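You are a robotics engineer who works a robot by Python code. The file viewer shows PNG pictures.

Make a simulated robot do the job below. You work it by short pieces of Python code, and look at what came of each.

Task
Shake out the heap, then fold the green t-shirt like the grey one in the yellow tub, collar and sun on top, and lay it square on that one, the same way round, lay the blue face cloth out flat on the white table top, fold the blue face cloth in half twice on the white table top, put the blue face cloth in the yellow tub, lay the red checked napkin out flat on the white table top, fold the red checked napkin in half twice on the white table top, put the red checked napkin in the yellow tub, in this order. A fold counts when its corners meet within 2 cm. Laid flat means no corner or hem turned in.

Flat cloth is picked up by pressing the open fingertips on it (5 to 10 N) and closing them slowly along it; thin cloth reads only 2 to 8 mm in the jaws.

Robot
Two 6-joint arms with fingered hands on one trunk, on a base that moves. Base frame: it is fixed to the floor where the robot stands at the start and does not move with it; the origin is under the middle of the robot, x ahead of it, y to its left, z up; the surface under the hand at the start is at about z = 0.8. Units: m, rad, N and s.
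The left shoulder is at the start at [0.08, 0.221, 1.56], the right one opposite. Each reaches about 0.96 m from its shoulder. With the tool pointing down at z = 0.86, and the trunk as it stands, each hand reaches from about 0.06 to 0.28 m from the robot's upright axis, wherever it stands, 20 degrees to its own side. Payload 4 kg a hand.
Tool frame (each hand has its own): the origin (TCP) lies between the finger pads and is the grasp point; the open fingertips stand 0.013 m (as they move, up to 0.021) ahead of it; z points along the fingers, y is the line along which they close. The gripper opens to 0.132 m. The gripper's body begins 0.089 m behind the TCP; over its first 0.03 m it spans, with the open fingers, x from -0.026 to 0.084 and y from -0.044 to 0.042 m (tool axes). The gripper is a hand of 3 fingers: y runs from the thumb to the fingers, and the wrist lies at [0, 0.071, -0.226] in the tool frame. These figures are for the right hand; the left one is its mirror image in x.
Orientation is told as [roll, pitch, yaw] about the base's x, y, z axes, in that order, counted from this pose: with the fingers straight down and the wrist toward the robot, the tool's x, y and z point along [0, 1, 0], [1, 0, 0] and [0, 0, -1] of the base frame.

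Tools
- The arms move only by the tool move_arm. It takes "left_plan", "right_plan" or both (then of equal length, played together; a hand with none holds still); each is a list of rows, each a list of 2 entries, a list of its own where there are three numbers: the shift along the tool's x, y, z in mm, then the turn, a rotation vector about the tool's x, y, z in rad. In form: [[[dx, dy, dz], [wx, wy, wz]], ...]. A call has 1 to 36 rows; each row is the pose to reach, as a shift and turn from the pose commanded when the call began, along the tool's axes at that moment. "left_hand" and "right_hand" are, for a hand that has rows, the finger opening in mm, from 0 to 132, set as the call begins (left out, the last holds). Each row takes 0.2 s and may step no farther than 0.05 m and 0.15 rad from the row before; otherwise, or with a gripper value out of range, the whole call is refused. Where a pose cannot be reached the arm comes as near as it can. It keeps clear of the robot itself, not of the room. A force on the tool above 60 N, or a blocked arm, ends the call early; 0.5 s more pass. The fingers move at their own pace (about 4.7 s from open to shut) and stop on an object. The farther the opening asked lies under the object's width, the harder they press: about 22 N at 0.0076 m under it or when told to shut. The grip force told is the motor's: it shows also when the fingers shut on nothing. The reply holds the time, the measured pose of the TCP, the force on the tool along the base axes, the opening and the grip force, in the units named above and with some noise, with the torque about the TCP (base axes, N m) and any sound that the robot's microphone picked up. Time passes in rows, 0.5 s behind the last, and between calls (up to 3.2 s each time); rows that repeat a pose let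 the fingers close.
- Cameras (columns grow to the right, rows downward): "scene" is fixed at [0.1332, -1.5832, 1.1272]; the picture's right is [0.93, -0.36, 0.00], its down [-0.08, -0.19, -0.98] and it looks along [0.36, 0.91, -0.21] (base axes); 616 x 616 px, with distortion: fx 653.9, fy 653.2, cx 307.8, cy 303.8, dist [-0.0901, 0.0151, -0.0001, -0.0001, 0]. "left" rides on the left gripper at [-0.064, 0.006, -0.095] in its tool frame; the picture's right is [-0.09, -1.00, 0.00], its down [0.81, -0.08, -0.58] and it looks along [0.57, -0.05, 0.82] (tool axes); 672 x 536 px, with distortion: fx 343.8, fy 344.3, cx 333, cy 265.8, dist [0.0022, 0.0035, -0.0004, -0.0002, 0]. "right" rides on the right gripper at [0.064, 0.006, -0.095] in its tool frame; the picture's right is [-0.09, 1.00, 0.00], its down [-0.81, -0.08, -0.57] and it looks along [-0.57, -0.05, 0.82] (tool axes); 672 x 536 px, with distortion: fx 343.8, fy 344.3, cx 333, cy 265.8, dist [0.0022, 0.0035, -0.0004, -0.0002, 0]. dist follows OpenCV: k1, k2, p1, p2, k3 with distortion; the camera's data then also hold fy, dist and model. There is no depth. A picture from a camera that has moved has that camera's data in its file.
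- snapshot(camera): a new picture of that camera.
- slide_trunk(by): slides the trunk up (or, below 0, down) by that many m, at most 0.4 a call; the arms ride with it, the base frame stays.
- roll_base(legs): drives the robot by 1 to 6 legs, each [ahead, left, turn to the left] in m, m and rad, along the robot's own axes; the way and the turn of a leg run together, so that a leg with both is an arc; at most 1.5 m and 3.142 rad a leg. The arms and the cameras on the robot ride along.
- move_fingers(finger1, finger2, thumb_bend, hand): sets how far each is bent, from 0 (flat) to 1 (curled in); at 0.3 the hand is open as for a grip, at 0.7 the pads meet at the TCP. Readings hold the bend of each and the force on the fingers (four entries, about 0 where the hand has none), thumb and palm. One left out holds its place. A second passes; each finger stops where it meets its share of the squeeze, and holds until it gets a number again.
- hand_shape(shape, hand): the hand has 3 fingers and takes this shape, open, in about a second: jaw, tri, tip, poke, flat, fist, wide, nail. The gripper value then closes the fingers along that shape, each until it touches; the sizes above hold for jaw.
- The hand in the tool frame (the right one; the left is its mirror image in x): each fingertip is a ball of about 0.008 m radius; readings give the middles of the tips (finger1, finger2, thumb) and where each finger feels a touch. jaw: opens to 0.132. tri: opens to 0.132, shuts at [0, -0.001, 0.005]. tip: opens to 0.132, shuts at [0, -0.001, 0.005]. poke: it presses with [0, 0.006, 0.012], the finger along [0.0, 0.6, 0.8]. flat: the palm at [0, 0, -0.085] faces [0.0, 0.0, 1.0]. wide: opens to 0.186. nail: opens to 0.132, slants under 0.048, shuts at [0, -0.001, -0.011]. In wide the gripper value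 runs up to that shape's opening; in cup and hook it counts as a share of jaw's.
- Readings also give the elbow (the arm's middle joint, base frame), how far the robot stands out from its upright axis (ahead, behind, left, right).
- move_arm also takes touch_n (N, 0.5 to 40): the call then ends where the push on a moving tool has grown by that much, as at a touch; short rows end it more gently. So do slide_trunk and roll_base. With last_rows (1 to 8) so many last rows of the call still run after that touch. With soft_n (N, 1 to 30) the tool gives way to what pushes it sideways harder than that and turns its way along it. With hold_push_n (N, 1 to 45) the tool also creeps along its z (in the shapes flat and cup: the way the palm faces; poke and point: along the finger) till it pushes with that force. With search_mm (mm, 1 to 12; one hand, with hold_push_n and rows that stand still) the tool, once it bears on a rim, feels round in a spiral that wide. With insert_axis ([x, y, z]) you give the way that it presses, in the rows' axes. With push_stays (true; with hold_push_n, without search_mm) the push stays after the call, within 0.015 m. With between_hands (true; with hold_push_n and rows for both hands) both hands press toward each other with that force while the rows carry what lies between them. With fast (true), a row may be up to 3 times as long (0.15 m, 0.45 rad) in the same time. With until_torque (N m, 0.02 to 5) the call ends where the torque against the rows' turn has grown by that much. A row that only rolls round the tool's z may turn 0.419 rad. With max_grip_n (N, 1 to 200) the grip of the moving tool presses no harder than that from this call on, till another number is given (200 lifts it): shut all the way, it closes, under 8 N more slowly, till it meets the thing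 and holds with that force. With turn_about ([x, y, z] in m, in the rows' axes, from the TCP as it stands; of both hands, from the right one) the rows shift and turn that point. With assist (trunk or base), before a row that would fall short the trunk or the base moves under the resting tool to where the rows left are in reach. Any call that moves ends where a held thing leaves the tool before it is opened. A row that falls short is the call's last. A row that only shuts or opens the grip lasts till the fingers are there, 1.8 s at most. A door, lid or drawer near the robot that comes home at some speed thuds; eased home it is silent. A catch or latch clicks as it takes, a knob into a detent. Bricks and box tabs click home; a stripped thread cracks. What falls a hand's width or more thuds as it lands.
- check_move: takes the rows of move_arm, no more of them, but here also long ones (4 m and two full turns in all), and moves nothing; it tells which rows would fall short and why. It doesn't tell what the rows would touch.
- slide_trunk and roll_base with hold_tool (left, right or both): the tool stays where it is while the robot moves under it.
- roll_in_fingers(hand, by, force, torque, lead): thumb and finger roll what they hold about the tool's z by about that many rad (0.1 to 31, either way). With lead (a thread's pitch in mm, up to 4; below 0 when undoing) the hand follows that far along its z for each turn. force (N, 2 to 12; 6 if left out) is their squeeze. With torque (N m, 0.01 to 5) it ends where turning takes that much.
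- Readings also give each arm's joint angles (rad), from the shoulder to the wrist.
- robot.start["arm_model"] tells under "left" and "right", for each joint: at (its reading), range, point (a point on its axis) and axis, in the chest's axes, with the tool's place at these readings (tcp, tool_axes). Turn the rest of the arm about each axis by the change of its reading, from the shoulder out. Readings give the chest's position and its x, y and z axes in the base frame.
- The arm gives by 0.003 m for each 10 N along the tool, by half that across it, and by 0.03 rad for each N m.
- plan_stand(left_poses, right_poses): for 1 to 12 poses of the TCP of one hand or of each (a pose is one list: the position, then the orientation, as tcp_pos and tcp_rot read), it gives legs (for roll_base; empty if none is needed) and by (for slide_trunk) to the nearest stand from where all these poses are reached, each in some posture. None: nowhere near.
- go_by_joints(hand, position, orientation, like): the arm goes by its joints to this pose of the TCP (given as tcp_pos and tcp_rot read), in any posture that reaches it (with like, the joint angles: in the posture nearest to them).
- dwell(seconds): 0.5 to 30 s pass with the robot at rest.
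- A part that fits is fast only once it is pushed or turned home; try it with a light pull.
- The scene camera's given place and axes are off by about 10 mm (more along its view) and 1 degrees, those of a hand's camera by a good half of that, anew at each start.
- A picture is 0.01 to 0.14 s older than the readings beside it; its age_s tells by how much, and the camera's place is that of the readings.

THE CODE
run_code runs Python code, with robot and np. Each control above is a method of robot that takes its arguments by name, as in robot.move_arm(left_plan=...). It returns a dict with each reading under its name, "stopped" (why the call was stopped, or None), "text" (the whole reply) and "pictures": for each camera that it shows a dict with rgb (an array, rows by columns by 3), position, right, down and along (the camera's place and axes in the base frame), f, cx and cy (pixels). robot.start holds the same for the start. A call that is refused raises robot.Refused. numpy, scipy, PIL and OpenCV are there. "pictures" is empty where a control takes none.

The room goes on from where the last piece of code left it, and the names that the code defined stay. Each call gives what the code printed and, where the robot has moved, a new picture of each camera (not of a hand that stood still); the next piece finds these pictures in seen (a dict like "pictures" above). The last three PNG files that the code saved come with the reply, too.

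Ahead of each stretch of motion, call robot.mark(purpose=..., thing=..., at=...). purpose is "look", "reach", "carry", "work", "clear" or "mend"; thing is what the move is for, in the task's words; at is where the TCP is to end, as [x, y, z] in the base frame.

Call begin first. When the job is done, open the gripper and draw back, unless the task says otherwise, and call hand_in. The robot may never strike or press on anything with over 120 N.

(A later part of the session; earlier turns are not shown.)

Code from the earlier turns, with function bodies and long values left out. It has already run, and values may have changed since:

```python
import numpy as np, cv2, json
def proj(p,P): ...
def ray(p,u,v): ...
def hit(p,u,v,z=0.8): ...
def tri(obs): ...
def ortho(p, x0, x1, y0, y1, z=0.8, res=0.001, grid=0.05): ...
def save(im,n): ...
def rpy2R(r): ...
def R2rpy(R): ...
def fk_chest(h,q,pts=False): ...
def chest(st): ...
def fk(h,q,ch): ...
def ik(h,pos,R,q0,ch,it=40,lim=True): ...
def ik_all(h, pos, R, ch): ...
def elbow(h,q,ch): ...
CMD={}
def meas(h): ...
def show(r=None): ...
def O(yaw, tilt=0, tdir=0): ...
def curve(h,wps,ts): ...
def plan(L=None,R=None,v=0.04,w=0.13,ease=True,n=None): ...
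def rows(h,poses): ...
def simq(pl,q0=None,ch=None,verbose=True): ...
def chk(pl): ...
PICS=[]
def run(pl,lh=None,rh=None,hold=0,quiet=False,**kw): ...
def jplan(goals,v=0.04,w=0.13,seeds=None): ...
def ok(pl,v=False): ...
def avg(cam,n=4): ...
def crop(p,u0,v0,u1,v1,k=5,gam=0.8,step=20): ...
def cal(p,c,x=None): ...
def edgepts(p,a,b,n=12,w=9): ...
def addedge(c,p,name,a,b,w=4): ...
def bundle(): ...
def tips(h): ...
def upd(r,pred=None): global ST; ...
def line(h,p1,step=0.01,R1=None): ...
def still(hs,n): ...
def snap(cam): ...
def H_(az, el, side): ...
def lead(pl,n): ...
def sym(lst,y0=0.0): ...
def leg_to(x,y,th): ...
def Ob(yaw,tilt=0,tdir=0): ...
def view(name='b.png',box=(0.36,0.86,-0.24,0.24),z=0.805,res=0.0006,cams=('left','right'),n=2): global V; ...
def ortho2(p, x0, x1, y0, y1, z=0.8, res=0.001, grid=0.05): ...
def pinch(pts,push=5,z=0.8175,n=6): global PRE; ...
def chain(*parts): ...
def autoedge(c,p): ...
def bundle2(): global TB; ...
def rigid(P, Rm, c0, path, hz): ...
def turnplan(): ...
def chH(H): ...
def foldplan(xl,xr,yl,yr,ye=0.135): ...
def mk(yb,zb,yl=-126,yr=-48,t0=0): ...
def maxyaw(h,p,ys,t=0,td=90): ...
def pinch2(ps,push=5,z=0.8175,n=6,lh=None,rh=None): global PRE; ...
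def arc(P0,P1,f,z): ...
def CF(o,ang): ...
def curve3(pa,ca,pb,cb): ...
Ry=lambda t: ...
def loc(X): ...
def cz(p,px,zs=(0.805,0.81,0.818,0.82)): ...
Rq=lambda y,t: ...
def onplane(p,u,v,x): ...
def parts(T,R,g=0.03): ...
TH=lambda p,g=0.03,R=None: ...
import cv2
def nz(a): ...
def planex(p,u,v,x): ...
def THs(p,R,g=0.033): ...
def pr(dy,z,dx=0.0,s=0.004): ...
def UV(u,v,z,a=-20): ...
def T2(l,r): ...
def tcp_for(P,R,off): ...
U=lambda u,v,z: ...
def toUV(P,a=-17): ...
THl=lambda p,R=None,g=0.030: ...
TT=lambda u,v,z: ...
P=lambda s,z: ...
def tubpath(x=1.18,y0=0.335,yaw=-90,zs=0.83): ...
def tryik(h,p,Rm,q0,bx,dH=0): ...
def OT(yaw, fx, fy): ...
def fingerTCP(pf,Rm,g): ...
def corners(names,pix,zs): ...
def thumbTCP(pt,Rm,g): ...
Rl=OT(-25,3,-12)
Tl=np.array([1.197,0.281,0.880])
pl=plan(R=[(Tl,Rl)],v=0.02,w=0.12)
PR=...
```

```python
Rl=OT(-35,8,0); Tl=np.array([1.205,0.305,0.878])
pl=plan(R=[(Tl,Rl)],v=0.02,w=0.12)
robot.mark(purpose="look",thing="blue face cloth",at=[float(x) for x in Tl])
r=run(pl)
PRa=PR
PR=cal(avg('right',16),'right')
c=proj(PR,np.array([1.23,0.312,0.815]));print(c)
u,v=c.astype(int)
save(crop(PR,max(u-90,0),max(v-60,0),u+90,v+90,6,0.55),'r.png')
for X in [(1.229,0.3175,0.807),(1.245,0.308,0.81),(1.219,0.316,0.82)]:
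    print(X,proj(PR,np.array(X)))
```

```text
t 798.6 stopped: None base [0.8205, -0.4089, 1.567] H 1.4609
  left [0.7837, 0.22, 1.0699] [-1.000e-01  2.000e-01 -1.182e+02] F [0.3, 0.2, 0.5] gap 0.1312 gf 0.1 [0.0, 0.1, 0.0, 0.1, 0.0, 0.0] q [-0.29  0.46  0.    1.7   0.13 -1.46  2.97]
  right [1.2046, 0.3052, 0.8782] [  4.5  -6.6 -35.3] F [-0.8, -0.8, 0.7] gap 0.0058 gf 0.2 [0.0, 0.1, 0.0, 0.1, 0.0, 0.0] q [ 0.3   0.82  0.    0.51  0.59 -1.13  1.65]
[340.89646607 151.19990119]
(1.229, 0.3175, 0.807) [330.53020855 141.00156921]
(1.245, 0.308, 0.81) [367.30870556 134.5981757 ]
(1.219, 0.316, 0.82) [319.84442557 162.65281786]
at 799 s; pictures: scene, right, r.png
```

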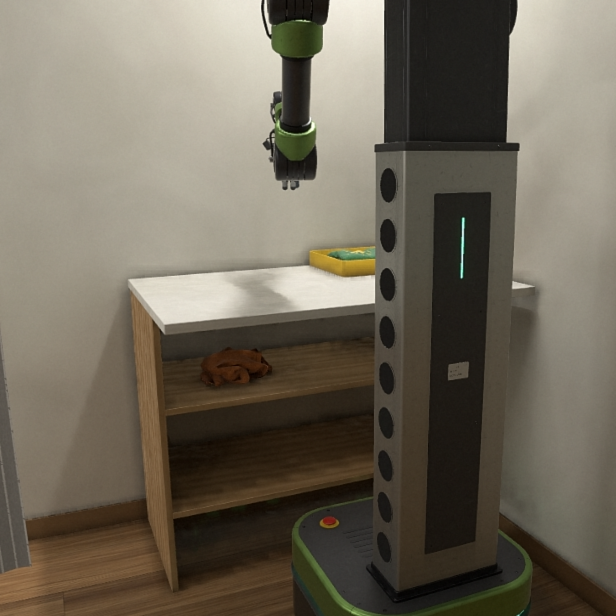

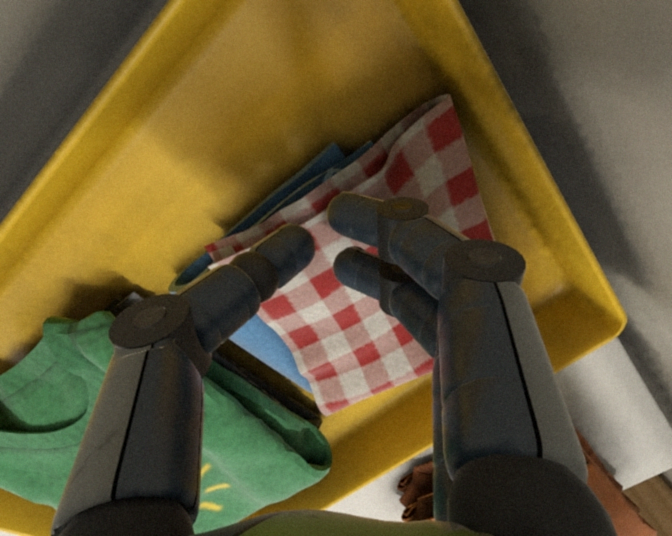

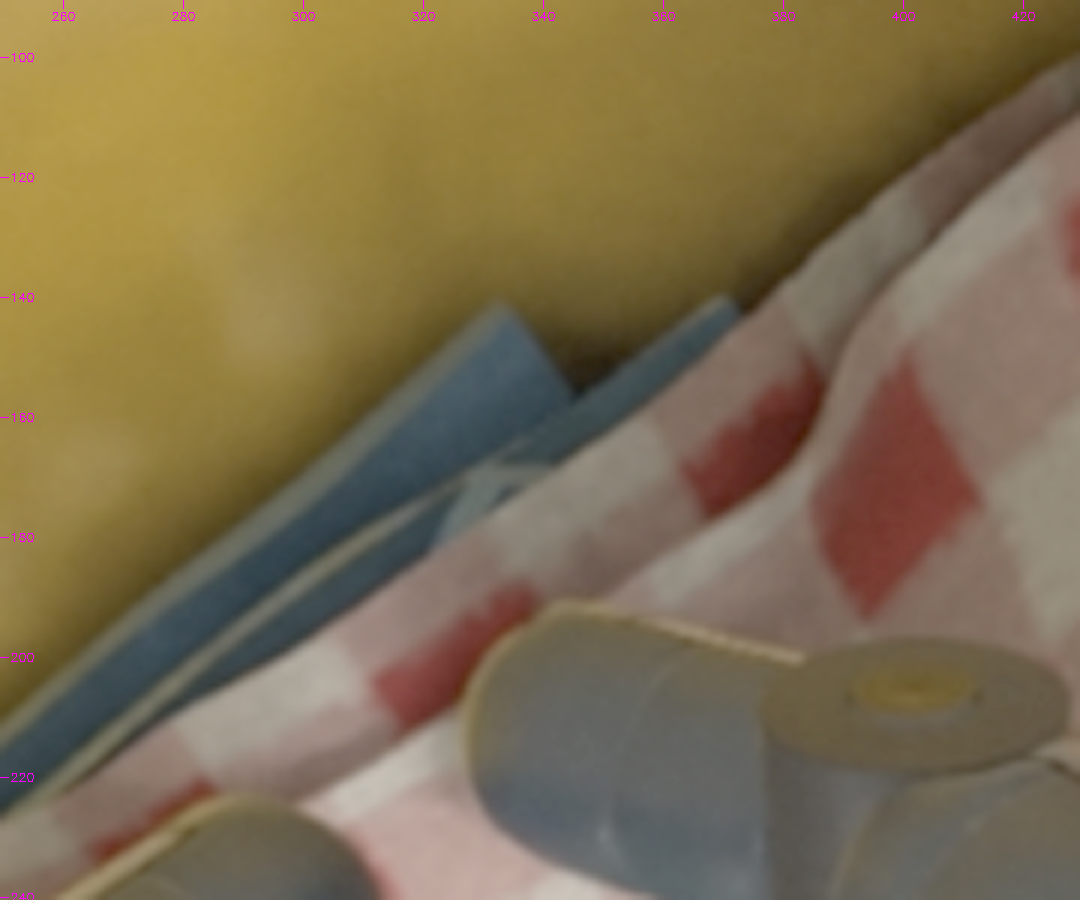

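```python
for n,a,b in [('B',(335.5,151),(332.5,140.5)),('C',(334.5,175),(329,167.5))]:
    X,e=tri([(PRa,*a),(PR,*b)]);print(n,X.round(4),np.round(e,1))
for z in (0.808,0.812,0.816,0.82,0.825):
    print('A',z,hit(PR,370,139.5,z).round(4), proj(PRa,hit(PR,370,139.5,z)).round(1))
save(crop(PR,150,190,300,330,7,0.55),'r2.png')
save(crop(PR,300,125,390,200,12,0.5,10),'r.png')
```

```text
B [1.2298 0.3173 0.8087] [[-0.1 -0.3]
 [-0.1  0.3]]
C [1.2217 0.3136 0.8294] [[-0.   0.1]
 [ 0.1 -0.1]]
A 0.808 [1.2447 0.3047 0.808 ] [361.4 120.8]
A 0.812 [1.2445 0.3058 0.812 ] [358.2 121.7]
A 0.816 [1.2443 0.3068 0.816 ] [354.9 122.7]
A 0.82 [1.2441 0.3079 0.82  ] [351.5 123.6]
A 0.825 [1.2439 0.3093 0.825 ] [347.  124.9]
at 799 s; pictures: r2.png, r.png
```

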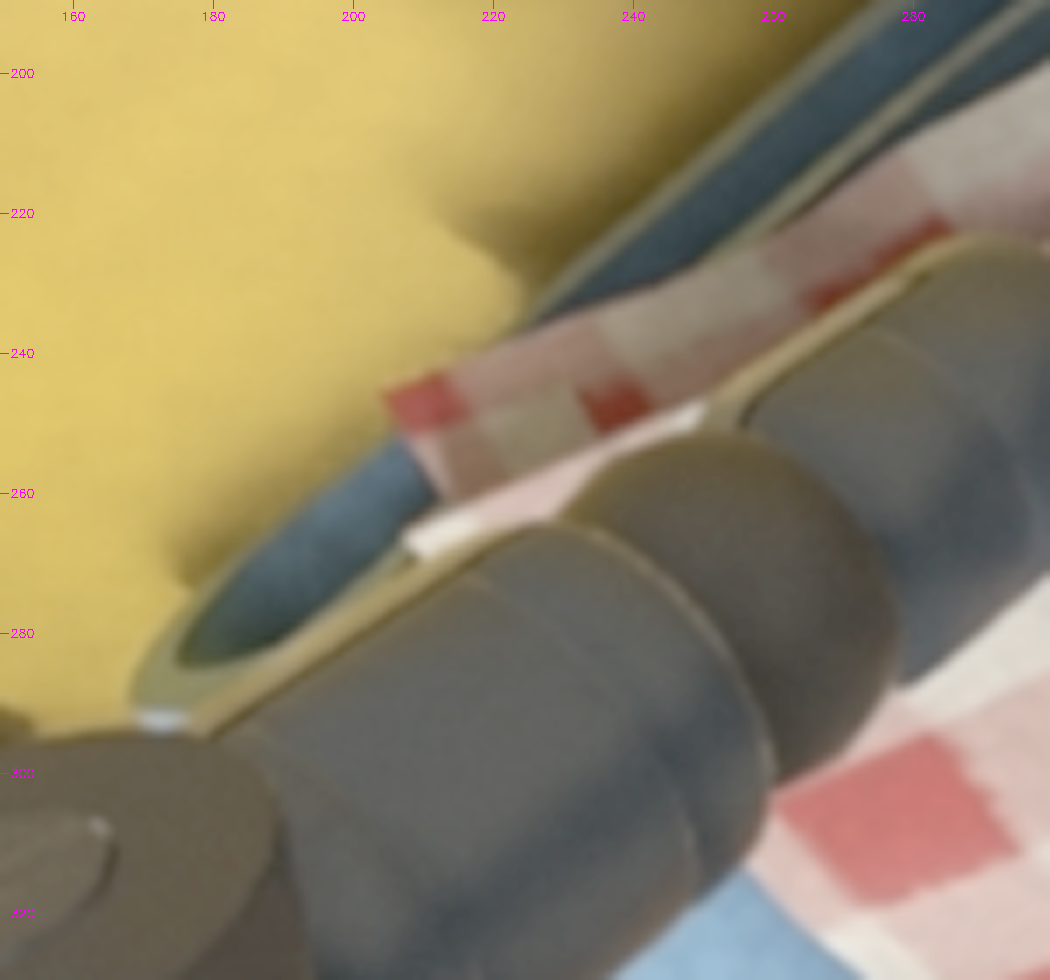

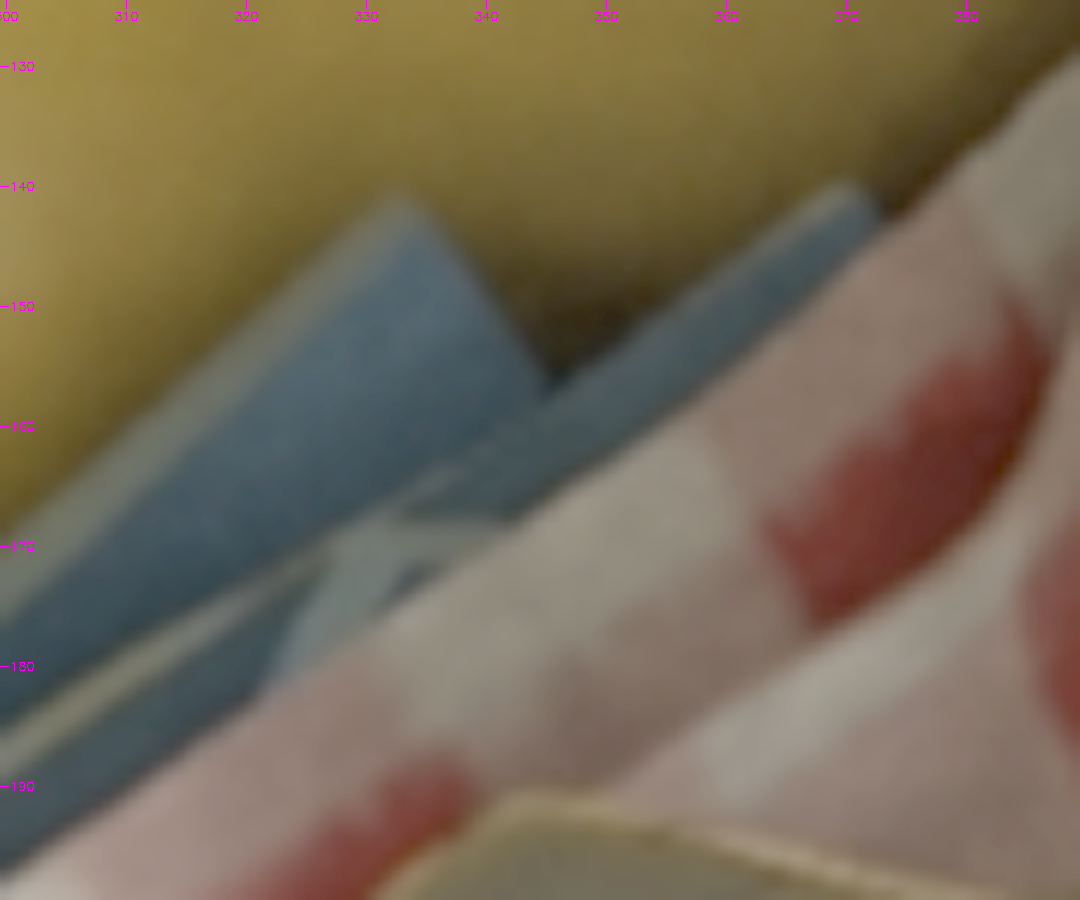

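```python
import datetime;print(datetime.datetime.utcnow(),len(PICS))
def blue(p):
    a=p['rgb'].astype(int);return ((a[...,2]-a[...,0]>45)&(a[...,2]>110)).mean()
L=[]
for i,d in enumerate(PICS):
    for c in ('left','right'):
        if c in d and d[c]['position'][0]>1.0 and d[c]['position'][1]>0.05 and i>len(PICS)-140:
            L.append((i,c,round(blue(d[c]),3)))
print(L)
sel=[x for x in L if x[2]>0.015][-30:]
tiles=[]
for i,c,b in sel:
    t=cv2.resize(PICS[i][c]['rgb'],(224,179)).copy();cv2.putText(t,f"{i}{c[0]}",(3,15),0,0.5,(255,0,255),2);tiles.append(t)
while len(tiles)%6: tiles.append(np.zeros_like(tiles[0]))
save(np.vstack([np.hstack(tiles[k:k+6]) for k in range(0,len(tiles),6)]),'sheet.png')
```

```text
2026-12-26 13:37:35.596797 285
[]
Traceback (most recent call last):
  File "code353", line 15, in <module>
    save(np.vstack([np.hstack(tiles[k:k+6]) for k in range(0,len(tiles),6)]),'sheet.png')
         ~~~~~~~~~^^^^^^^^^^^^^^^^^^^^^^^^^^^^^^^^^^^^^^^^^^^^^^^^^^^^^^^^^^
ValueError: need at least one array to concatenate
at 799 s; pictures: none, as the robot has not moved
```

```python
print([list(d.keys()) if d else None for d in PICS[-10:]])
for k,v in list(globals().items()):
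    if isinstance(v,dict) and 'rgb' in v and 'position' in v:
        print(k,np.round(v['position'],3),round(blue(v),3))
```

```text
[None, None, None, None, None, None, None, None, None, None]
sc [ 0.133 -1.583  1.127] 0.001
Bc [ 0.595 -0.054  0.953] 0.0
S1 [ 0.133 -1.583  1.127] 0.001
L2 [0.598 0.269 1.196] 0.005
R2 [ 0.411 -0.044  0.936] 0.0
L3 [0.502 0.094 0.97 ] 0.003
R3 [ 0.542 -0.091  0.969] 0.005
L4 [0.726 0.203 1.137] 0.047
R4 [ 0.727 -0.202  1.137] 0.072
L4c [0.722 0.201 1.127] 0.047
R4c [ 0.728 -0.206  1.143] 0.072
S1c [ 0.128 -1.582  1.127] 0.001
L5 [0.604 0.143 0.962] 0.03
R5 [ 0.59  -0.148  0.939] 0.008
R1c [ 0.532 -0.111  1.434] 0.016
L0c [0.695 0.163 1.108] 0.0
L6 [0.368 0.19  1.138] 0.01
R6 [0.772 0.183 1.137] 0.048
L6c [0.37  0.186 1.127] 0.01
R6c [0.776 0.183 1.143] 0.048
L7 [0.382 0.056 1.095] 0.012
R7 [0.809 0.054 1.094] 0.065
L7c [0.386 0.05  1.09 ] 0.012
R7c [0.814 0.052 1.107] 0.065
PL [0.728 0.239 1.16 ] 0.001
PR [1.236 0.354 0.99 ] 0.005
L8 [0.41  0.204 1.097] 0.012
R8 [0.683 0.202 1.096] 0.008
L8c [0.412 0.197 1.092] 0.012
R8c [0.688 0.2   1.109] 0.008
L9 [0.802 0.064 0.933] 0.089
ps [ 0.133 -1.583  1.127] 0.0
PS [ 0.13  -1.583  1.127] 0.0
pl_ [0.751 0.311 1.025] 0.0
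SC0 [ 0.133 -1.583  1.127] 0.001
SC1 [ 0.133 -1.583  1.127] 0.001
SC2 [ 0.133 -1.583  1.127] 0.001
PL0 [0.707 0.105 1.006] 0.096
PR0 [1.232 0.288 0.95 ] 0.013
PRa [1.257 0.284 0.993] 0.007
pA [1.225 0.353 0.922] 0.094
pB [1.209 0.355 0.923] 0.082
V0 [1.25  0.218 1.036] 0.099
P2 [1.219 0.355 0.971] 0.079
pC [1.223 0.354 0.943] 0.084
pD [1.241 0.321 0.953] 0.036
pR [0.853 0.111 1.049] 0.001
q2 [1.228 0.347 0.967] 0.051
q3 [1.27  0.352 0.98 ] 0.045
pc [0.566 0.226 0.911] 0.0
qc [0.784 0.054 0.945] 0.0
PL2 [0.836 0.126 0.908] 0.0
PR2 [0.854 0.203 0.858] 0.0
PL3 [0.833 0.168 0.911] 0.0
PR3 [1.077 0.031 1.044] 0.0
qs [ 0.13  -1.583  1.127] 0.0
A1 [0.714 0.205 1.027] 0.003
PR_old [1.258 0.283 0.993] 0.006
at 799 s; pictures: none, as the robot has not moved
```

```python
def rect(p,box=(1.17,1.29,0.26,0.35),z=0.815,res=0.00025,gam=0.6):
    xs=np.arange(box[0],box[1],res);ys=np.arange(box[3],box[2],-res)
    X,Y=np.meshgrid(xs,ys);P=np.stack([X,Y,np.full_like(X,z)],-1)-np.array(p['position'])
    d=P@np.array(p['along']);u=P@np.array(p['right'])/d*p['f']+p['cx'];v=P@np.array(p['down'])/d*p['f']+p['cy']
    im=cv2.remap(p['rgb'],u.astype(np.float32),v.astype(np.float32),cv2.INTER_CUBIC)
    im=np.ascontiguousarray((255*(im/255.)**gam).astype(np.uint8))
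    for x in np.arange(np.ceil(box[0]*50)/50,box[1],0.02):
        c=int((x-box[0])/res);cv2.line(im,(c,0),(c,8),(255,0,255),1);cv2.putText(im,f"{x:.2f}",(c-14,20),0,0.4,(255,0,255),1)
    for y in np.arange(np.ceil(box[2]*50)/50,box[3],0.02):
        c=int((box[3]-y)/res);cv2.line(im,(0,c),(8,c),(255,0,255),1);cv2.putText(im,f"{y:.2f}",(10,c+4),0,0.4,(255,0,255),1)
    return im
ts=[]
for n in ['pA','pB','P2','pC','pD','q2','q3','PR0','PR']:
    t=rect(globals()[n]);cv2.putText(t,n,(200,50),0,0.8,(255,255,255),2);ts.append(t[:360,:480])
save(np.vstack([np.hstack(ts[k:k+3]) for k in (0,3,6)]),'sheet.png')
```

```text
at 799 s; pictures: sheet.png
```

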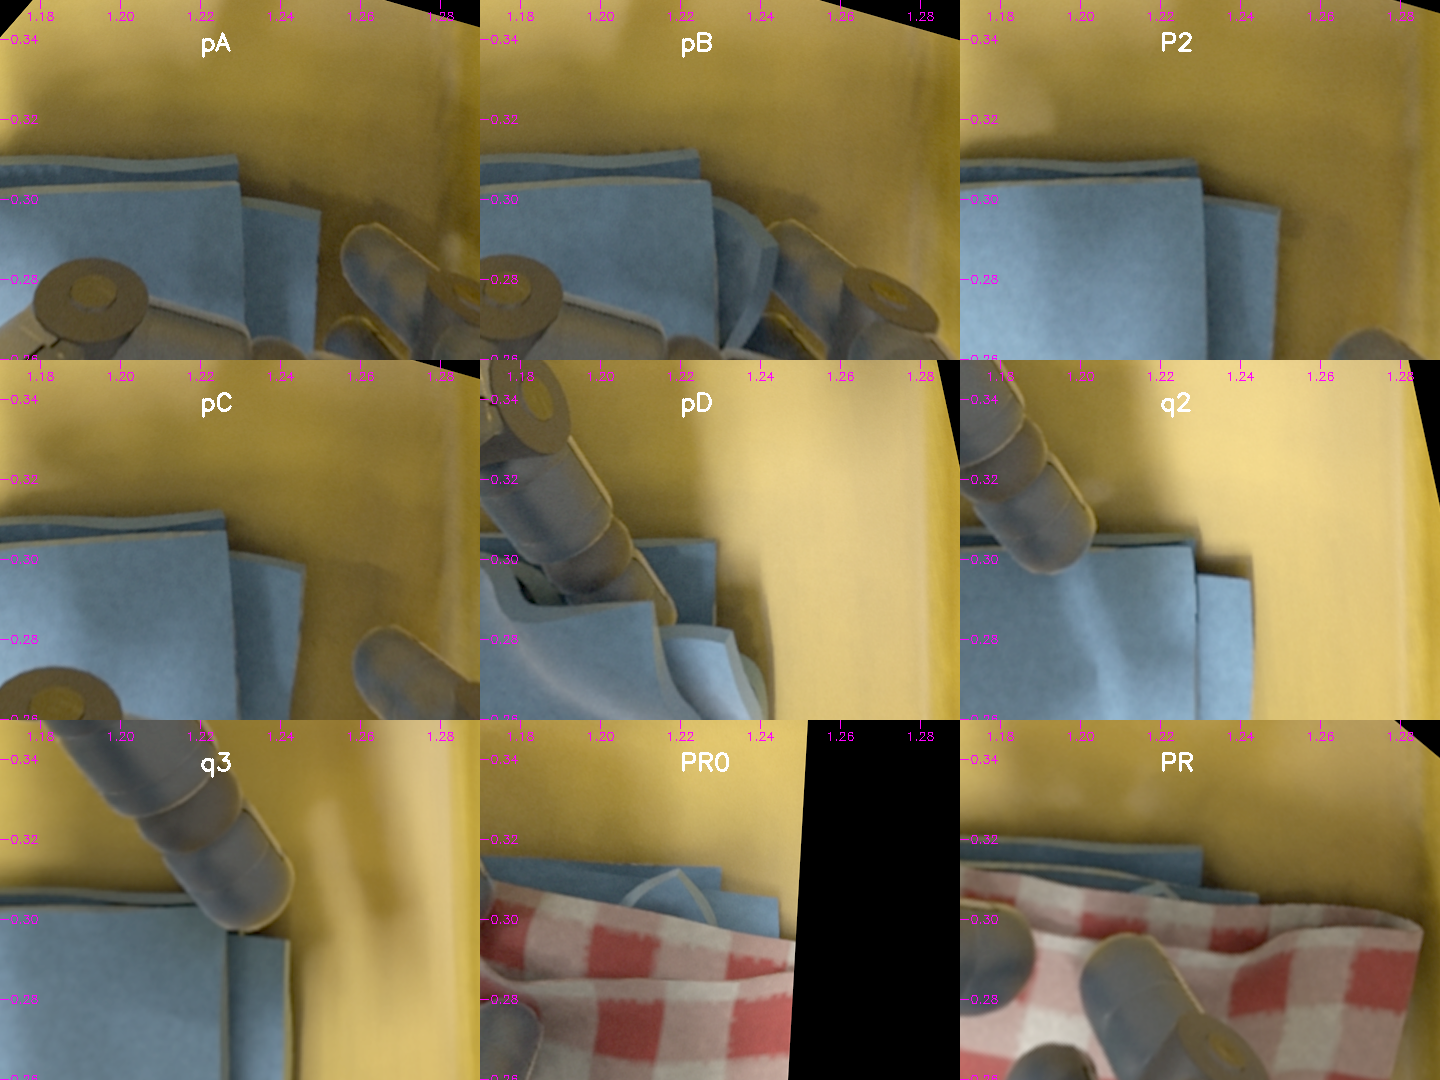

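```python
# napkin's lower far hem, from two views
for u,v in [(270,217),(300,200),(323,183),(342,168),(360,155),(373,143)]:
    print((u,v),[ (hit(PR,u,v,z).round(4)[:2].tolist(), proj(PRa,hit(PR,u,v,z)).round(0).tolist()) for z in (0.826,0.832,0.838)])
for yaw,fx,fy in [(-85,18,-16),(-82,20,-16),(-80,22,-16)]:
    Rt=OT(yaw,fx,fy);T=thumbTCP([1.238,0.312,0.826],Rt,0.132)
    print(yaw,fx,fy,T.round(3),parts(T,Rt,0.132))
    T0=thumbTCP([1.210,0.319,0.86],Rt,0.132)
    print(ok(plan(R=[(T0,Rt),(T,Rt)],v=0.02,w=0.12),True))
```

```text
(270, 217) [([1.1832, 0.3142], [332.0, 246.0]), ([1.1851, 0.3157], [328.0, 247.0]), ([1.1871, 0.3171], [322.0, 248.0])]
(300, 200) [([1.2003, 0.3104], [340.0, 216.0]), ([1.2016, 0.312], [335.0, 217.0]), ([1.2029, 0.3136], [330.0, 218.0])]
(323, 183) [([1.2143, 0.3091], [344.0, 190.0]), ([1.2151, 0.3107], [339.0, 191.0]), ([1.2159, 0.3124], [333.0, 192.0])]
(342, 168) [([1.2258, 0.3083], [347.0, 166.0]), ([1.2262, 0.31], [341.0, 167.0]), ([1.2265, 0.3117], [335.0, 169.0])]
(360, 155) [([1.236, 0.3072], [350.0, 143.0]), ([1.236, 0.3089], [344.0, 145.0]), ([1.236, 0.3107], [338.0, 147.0])]
(373, 143) [([1.2439, 0.3074], [351.0, 125.0]), ([1.2436, 0.3091], [345.0, 127.0]), ([1.2434, 0.3108], [339.0, 128.0])]
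-85 18 -16 [1.24  0.242 0.852] {'thumb': array([1.238, 0.312, 0.826]), 'f1': array([1.256, 0.171, 0.873]), 'f2': array([1.233, 0.168, 0.866]), 'tknuck': array([1.222, 0.339, 0.869]), 'cam': array([1.289, 0.274, 0.969]), 'wrist': array([1.174, 0.235, 1.079])}
right 12 rows err 0.0002 0.000 elbow z 1.17 jump 0.15 qmin [ 0.17  0.59  0.    0.52 -0.16 -1.12  1.7 ] qmax [ 0.29  0.81  0.    0.93  0.57 -0.92  2.83]
True
-82 20 -16 [1.243 0.242 0.853] {'thumb': array([1.238, 0.312, 0.826]), 'f1': array([1.262, 0.173, 0.876]), 'f2': array([1.24 , 0.169, 0.868]), 'tknuck': array([1.219, 0.339, 0.868]), 'cam': array([1.288, 0.279, 0.97 ]), 'wrist': array([1.173, 0.236, 1.079])}
right 12 rows err 0.0002 0.000 elbow z 1.17 jump 0.15 qmin [ 0.17  0.6   0.    0.52 -0.15 -1.12  1.7 ] qmax [ 0.29  0.81  0.    0.92  0.56 -0.92  2.77]
True
-80 22 -16 [1.245 0.243 0.854] {'thumb': array([1.238, 0.312, 0.826]), 'f1': array([1.266, 0.175, 0.878]), 'f2': array([1.244, 0.169, 0.87 ]), 'tknuck': array([1.217, 0.339, 0.868]), 'cam': array([1.286, 0.282, 0.972]), 'wrist': array([1.169, 0.237, 1.079])}
right 11 rows err 0.0002 0.000 elbow z 1.17 jump 0.16 qmin [ 0.16  0.6   0.    0.54 -0.17 -1.13  1.71] qmax [ 0.29  0.8   0.    0.93  0.56 -0.92  2.74]
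True
at 799 s; pictures: scene
```

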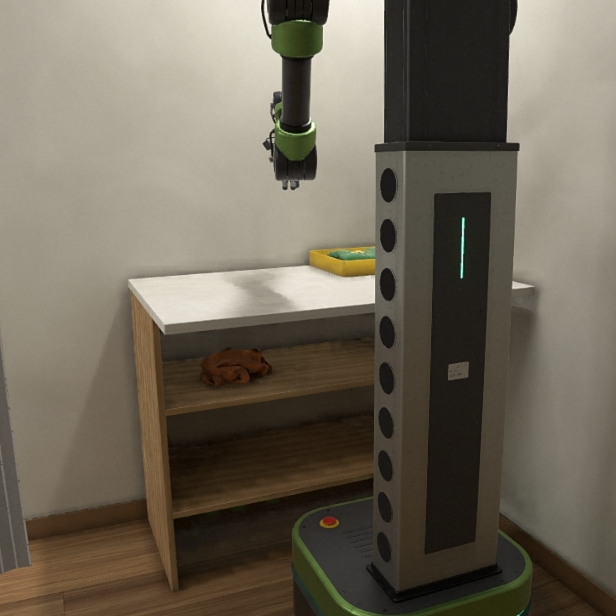

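```python
Rt=OT(-85,18,-16); g=0.132
T0=thumbTCP([1.212,0.319,0.856],Rt,g)
robot.mark(purpose="mend",thing="blue face cloth",at=[float(x) for x in T0])
Rmid=OT(-60,13,-8)
pl=plan(R=[((CMD['right'][0]+T0)/2+[0,0,0.012],Rmid),(T0,Rt)],n=20)
PRb=PR
r=run(pl,rh=132,hold=2)
print({k:v for k,v in r.items() if 'tip' in k})
PL=cal(avg('left',6),'left'); PR=cal(avg('right',12),'right')
c=proj(PR,np.array([1.2217,0.3136,0.8294]));print(c)
u,v=c.astype(int)
save(crop(PR,max(u-90,0),max(v-80,0),u+70,v+90,6,0.55),'r.png')
```

```text
t 803.9 stopped: None base [0.8205, -0.4089, 1.567] H 1.4609
  left [0.7836, 0.2202, 1.0698] [-1.000e-01  2.000e-01 -1.182e+02] F [0.3, 0.3, 0.5] gap 0.1312 gf 0.0 [0.0, 0.0, 0.1, 0.0, 0.0, 0.0] q [-0.29  0.46  0.    1.7   0.13 -1.46  2.97]
  right [1.2141, 0.2485, 0.8813] [ 16.8 -17.2 -87.5] F [-0.9, -1.2, 1.1] gap 0.1314 gf 0.0 [0.1, 0.0, 0.0, 0.1, 0.0, 0.0] q [ 0.18  0.59  0.    0.91 -0.15 -1.05  2.82]
{'left_fingertips': [[-0.0123, 0.0744, 0.0042], [0.0116, 0.0745, 0.0049], [0.0001, -0.0745, 0.0048]], 'right_fingertips': [[0.0117, 0.0743, 0.0048], [-0.0123, 0.0742, 0.0043], [-0.0001, -0.0749, 0.0038]]}
[154.31917561 222.38248818]
at 804 s; pictures: scene, right, r.png
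```

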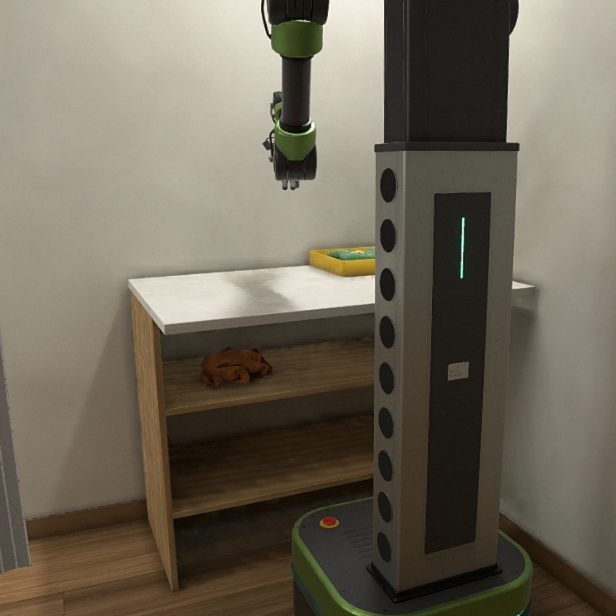

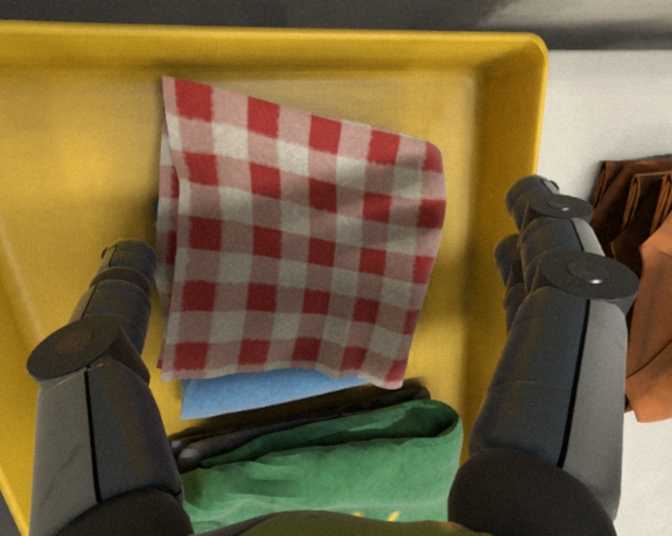

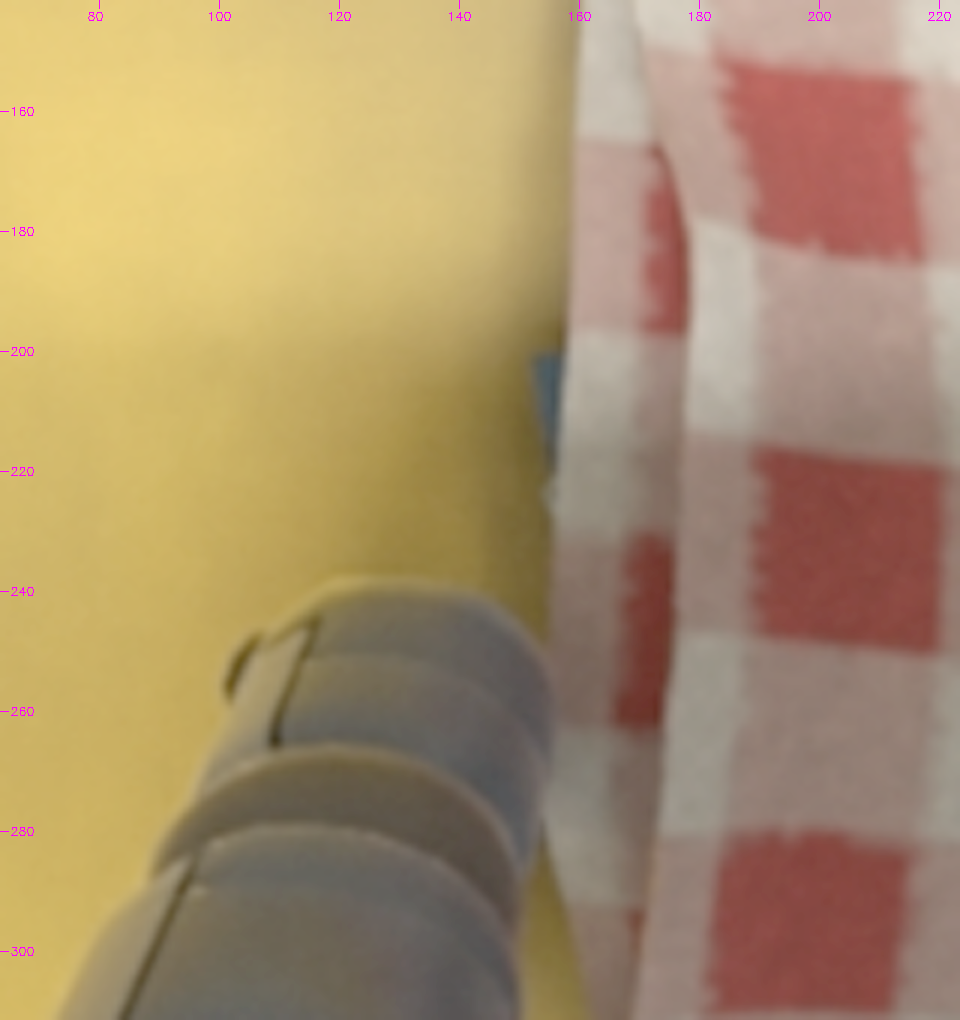

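```python
wp=[[1.216,0.318,0.841],[1.222,0.3165,0.826]]
W=[(thumbTCP(p,Rt,g),Rt) for p in wp]
robot.mark(purpose="mend",thing="blue face cloth",at=[float(x) for x in thumbTCP([1.237,0.314,0.826],Rt,g)])
r=run(plan(R=W,v=0.007))
PRc=PR
PL=cal(avg('left',6),'left'); PR=cal(avg('right',12),'right')
save(crop(PR,70,170,230,340,6,0.55),'r.png')
save(crop(PL,440,310,560,420,8,0.7),'l.png')
```

```text
t 805.7 stopped: None base [0.8205, -0.4089, 1.567] H 1.4609
  left [0.7835, 0.2201, 1.0699] [-1.000e-01  2.000e-01 -1.182e+02] F [0.4, 0.0, 0.4] gap 0.1312 gf 0.0 [0.1, 0.1, 0.1, 0.0, 0.0, 0.0] q [-0.29  0.46  0.    1.7   0.13 -1.46  2.97]
  right [1.2241, 0.2462, 0.8524] [ 17.5 -17.  -87.7] F [-0.9, -0.7, 1.8] gap 0.1314 gf 0.0 [0.1, 0.1, 0.0, 0.0, 0.0, 0.0] q [ 0.19  0.62  0.    0.78 -0.16 -0.94  2.83]
at 806 s; pictures: scene, right, r.png, l.png
```

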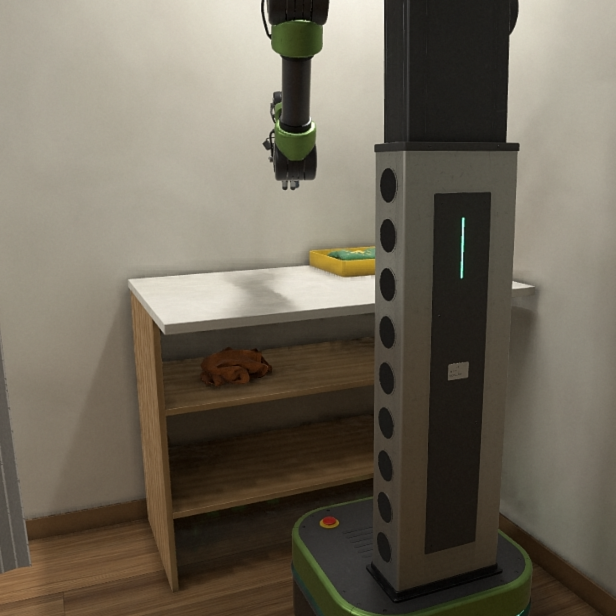

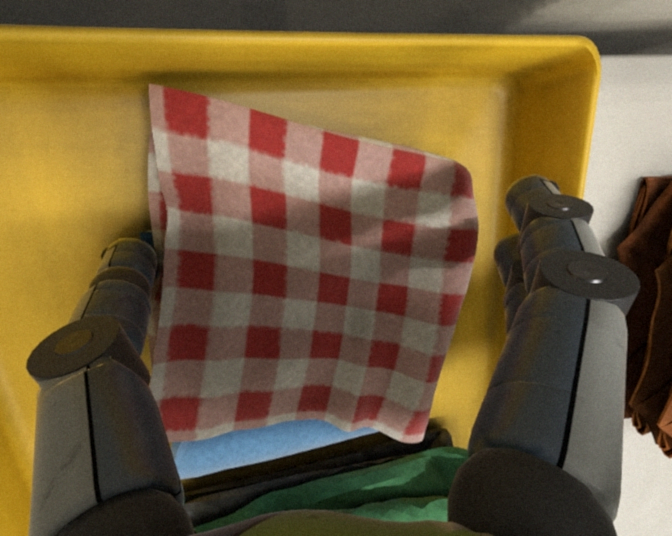

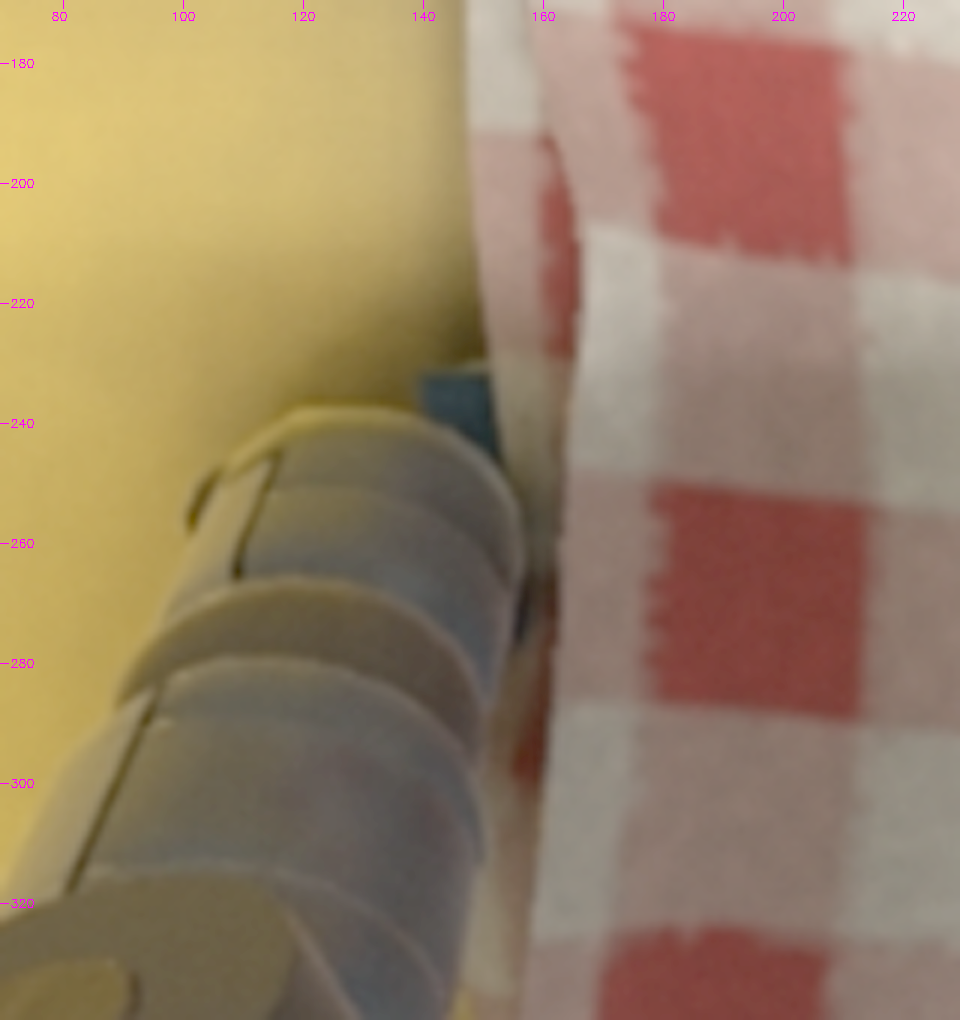

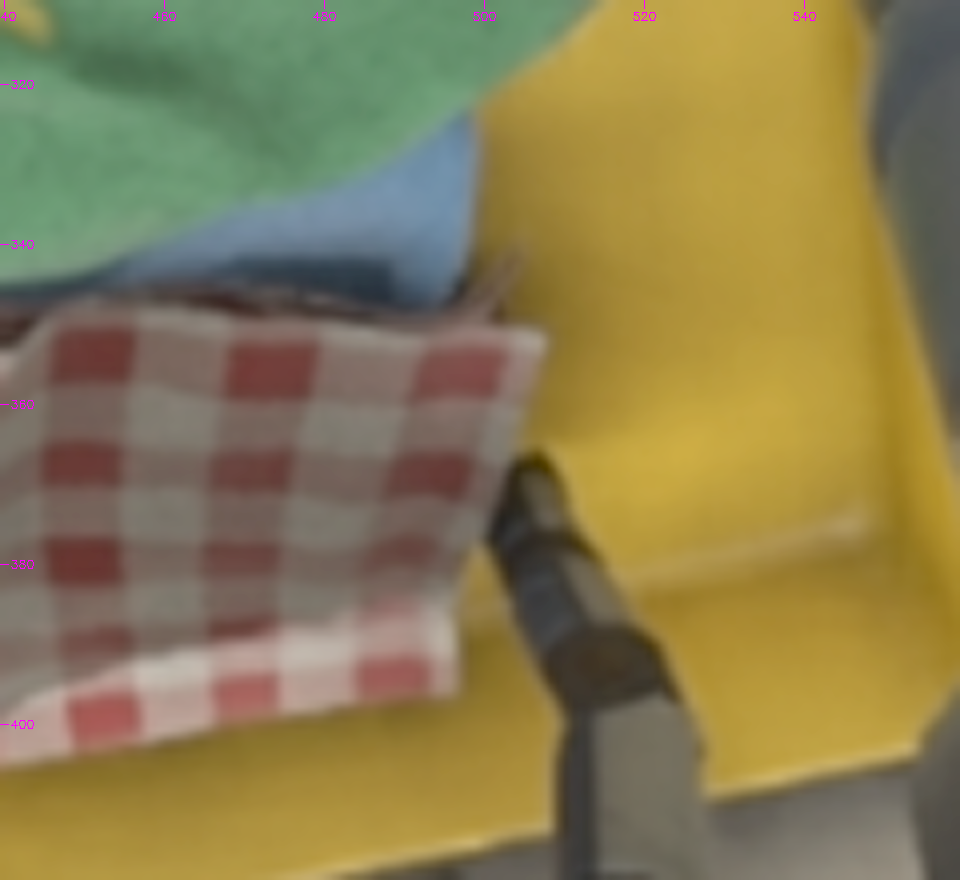

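```python
wp=[[1.226,0.316,0.8245],[1.236,0.3152,0.8245]]
r=run(plan(R=[(thumbTCP(p,Rt,g),Rt) for p in wp],v=0.004))
PRd=cal(avg('right',8),'right')
save(crop(PRd,70,170,230,340,6,0.55),'r0.png')
Tu=thumbTCP([1.232,0.325,0.862],Rt,g)
robot.mark(purpose="clear",thing="blue face cloth",at=[float(x) for x in Tu])
r=run(plan(R=[(thumbTCP([1.236,0.320,0.838],Rt,g),Rt),(Tu,Rt)],v=0.012))
PL=cal(avg('left',6),'left'); PR=cal(avg('right',12),'right')
save(crop(PR,90,170,250,340,6,0.55),'r.png')
```

```text
t 807.2 stopped: None base [0.8205, -0.4089, 1.567] H 1.4609
  left [0.7836, 0.2201, 1.0699] [-1.000e-01  2.000e-01 -1.182e+02] F [0.3, 0.0, 0.5] gap 0.1312 gf 0.1 [0.0, 0.0, 0.0, 0.1, 0.0, 0.0] q [-0.29  0.46  0.    1.7   0.13 -1.46  2.97]
  right [1.2375, 0.2448, 0.8501] [ 16.8 -17.2 -87.5] F [-1.5, -0.9, 1.2] gap 0.1314 gf 0.0 [0.1, 0.0, 0.0, 0.0, 0.0, 0.1] q [ 0.22  0.63  0.    0.75 -0.14 -0.92  2.79]
t 808.7 stopped: None base [0.8205, -0.4089, 1.567] H 1.4609
  left [0.7835, 0.2202, 1.0698] [-1.000e-01  2.000e-01 -1.182e+02] F [0.4, 0.1, 0.4] gap 0.1312 gf 0.0 [0.0, 0.0, 0.1, 0.0, 0.1, 0.0] q [-0.29  0.46  0.    1.7   0.13 -1.46  2.97]
  right [1.2338, 0.2545, 0.8874] [ 17.2 -17.5 -87.6] F [-1.0, -0.9, 1.5] gap 0.1314 gf 0.1 [0.0, 0.0, 0.0, 0.1, 0.0, 0.1] q [ 0.21  0.63  0.    0.86 -0.14 -1.04  2.79]
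at 809 s; pictures: scene, right, r0.png, r.png
```

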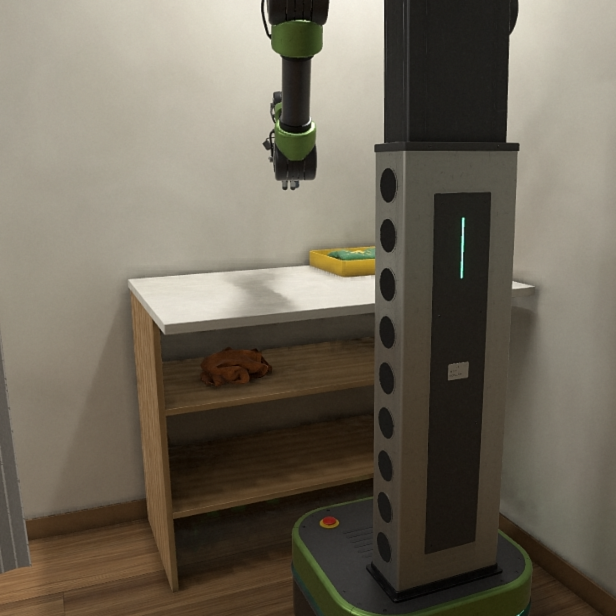

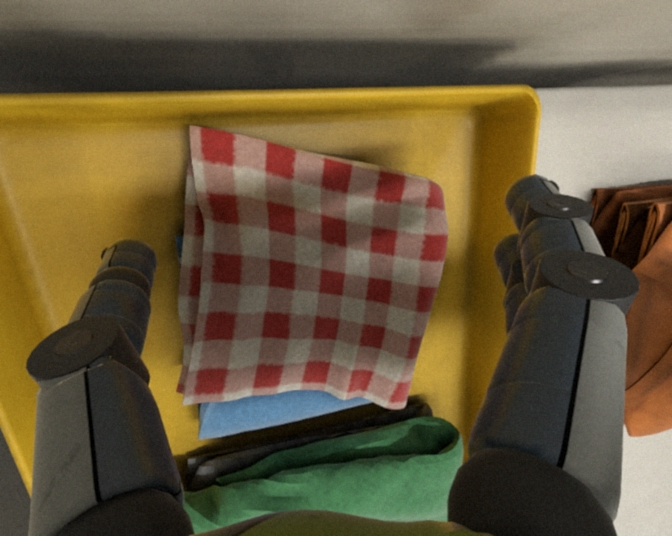

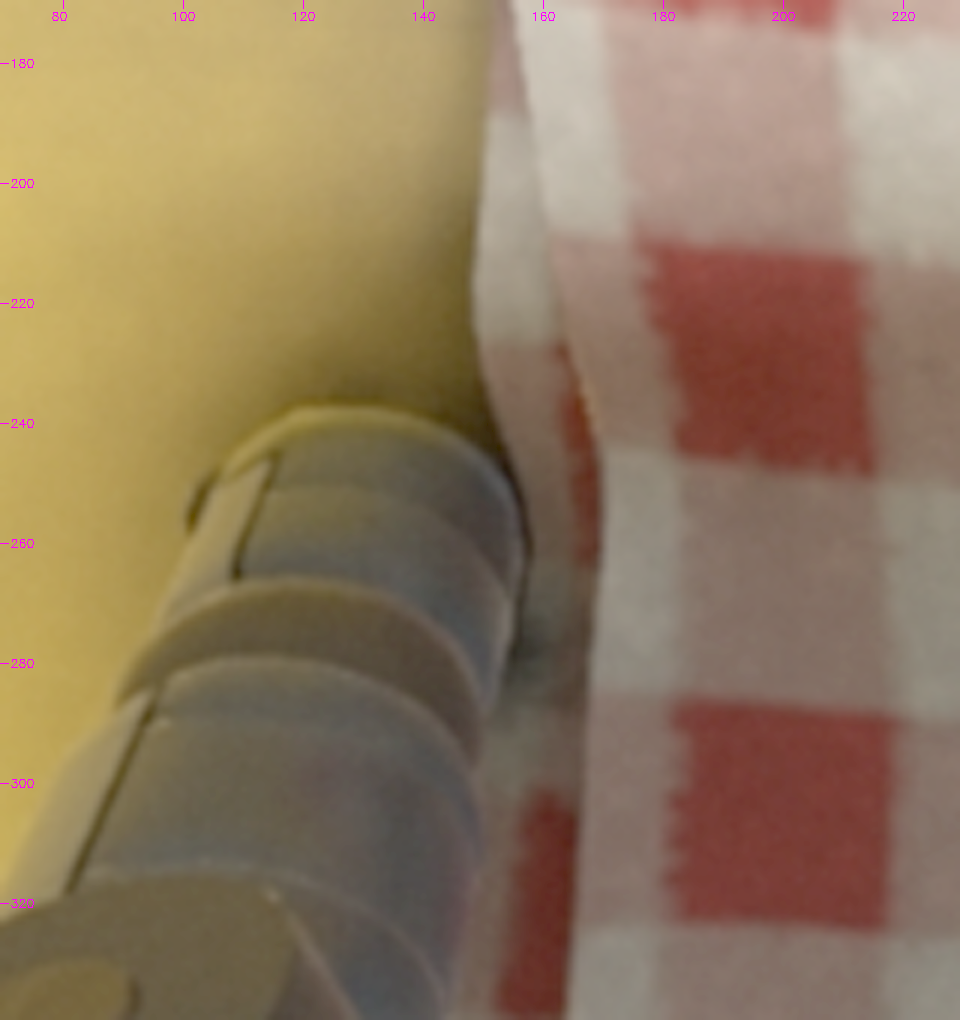

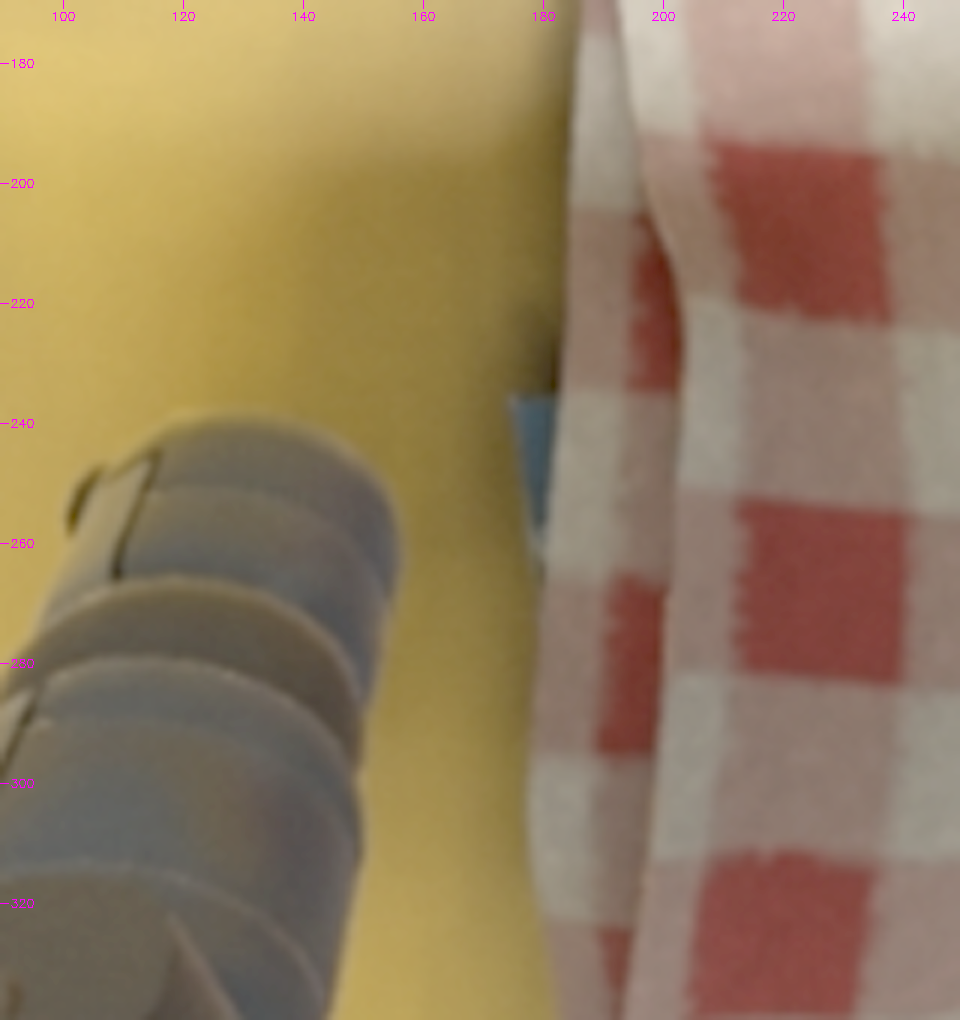

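```python
for X in [(1.2298,0.3173,0.8087),(1.2217,0.3136,0.8294)]:
    print(X,proj(PR,np.array(X)))
print(hit(PR,175,236,0.8087),hit(PR,178,262,0.829),hit(PR,178,262,0.82))
PR=cal(avg('right',24),'right')
save(crop(PR,160,220,205,290,14,0.55,10),'r.png')
save(crop(PR,160,330,230,450,8,0.7,10),'r2.png')
```

```text
(1.2298, 0.3173, 0.8087) [173.31739636 236.30504239]
(1.2217, 0.3136, 0.8294) [178.04288966 259.79489105]
[1.2298806  0.31645307 0.8087    ] [1.22050844 0.3138771  0.829     ] [1.21828398 0.31544109 0.82      ]
at 809 s; pictures: r.png, r2.png
```

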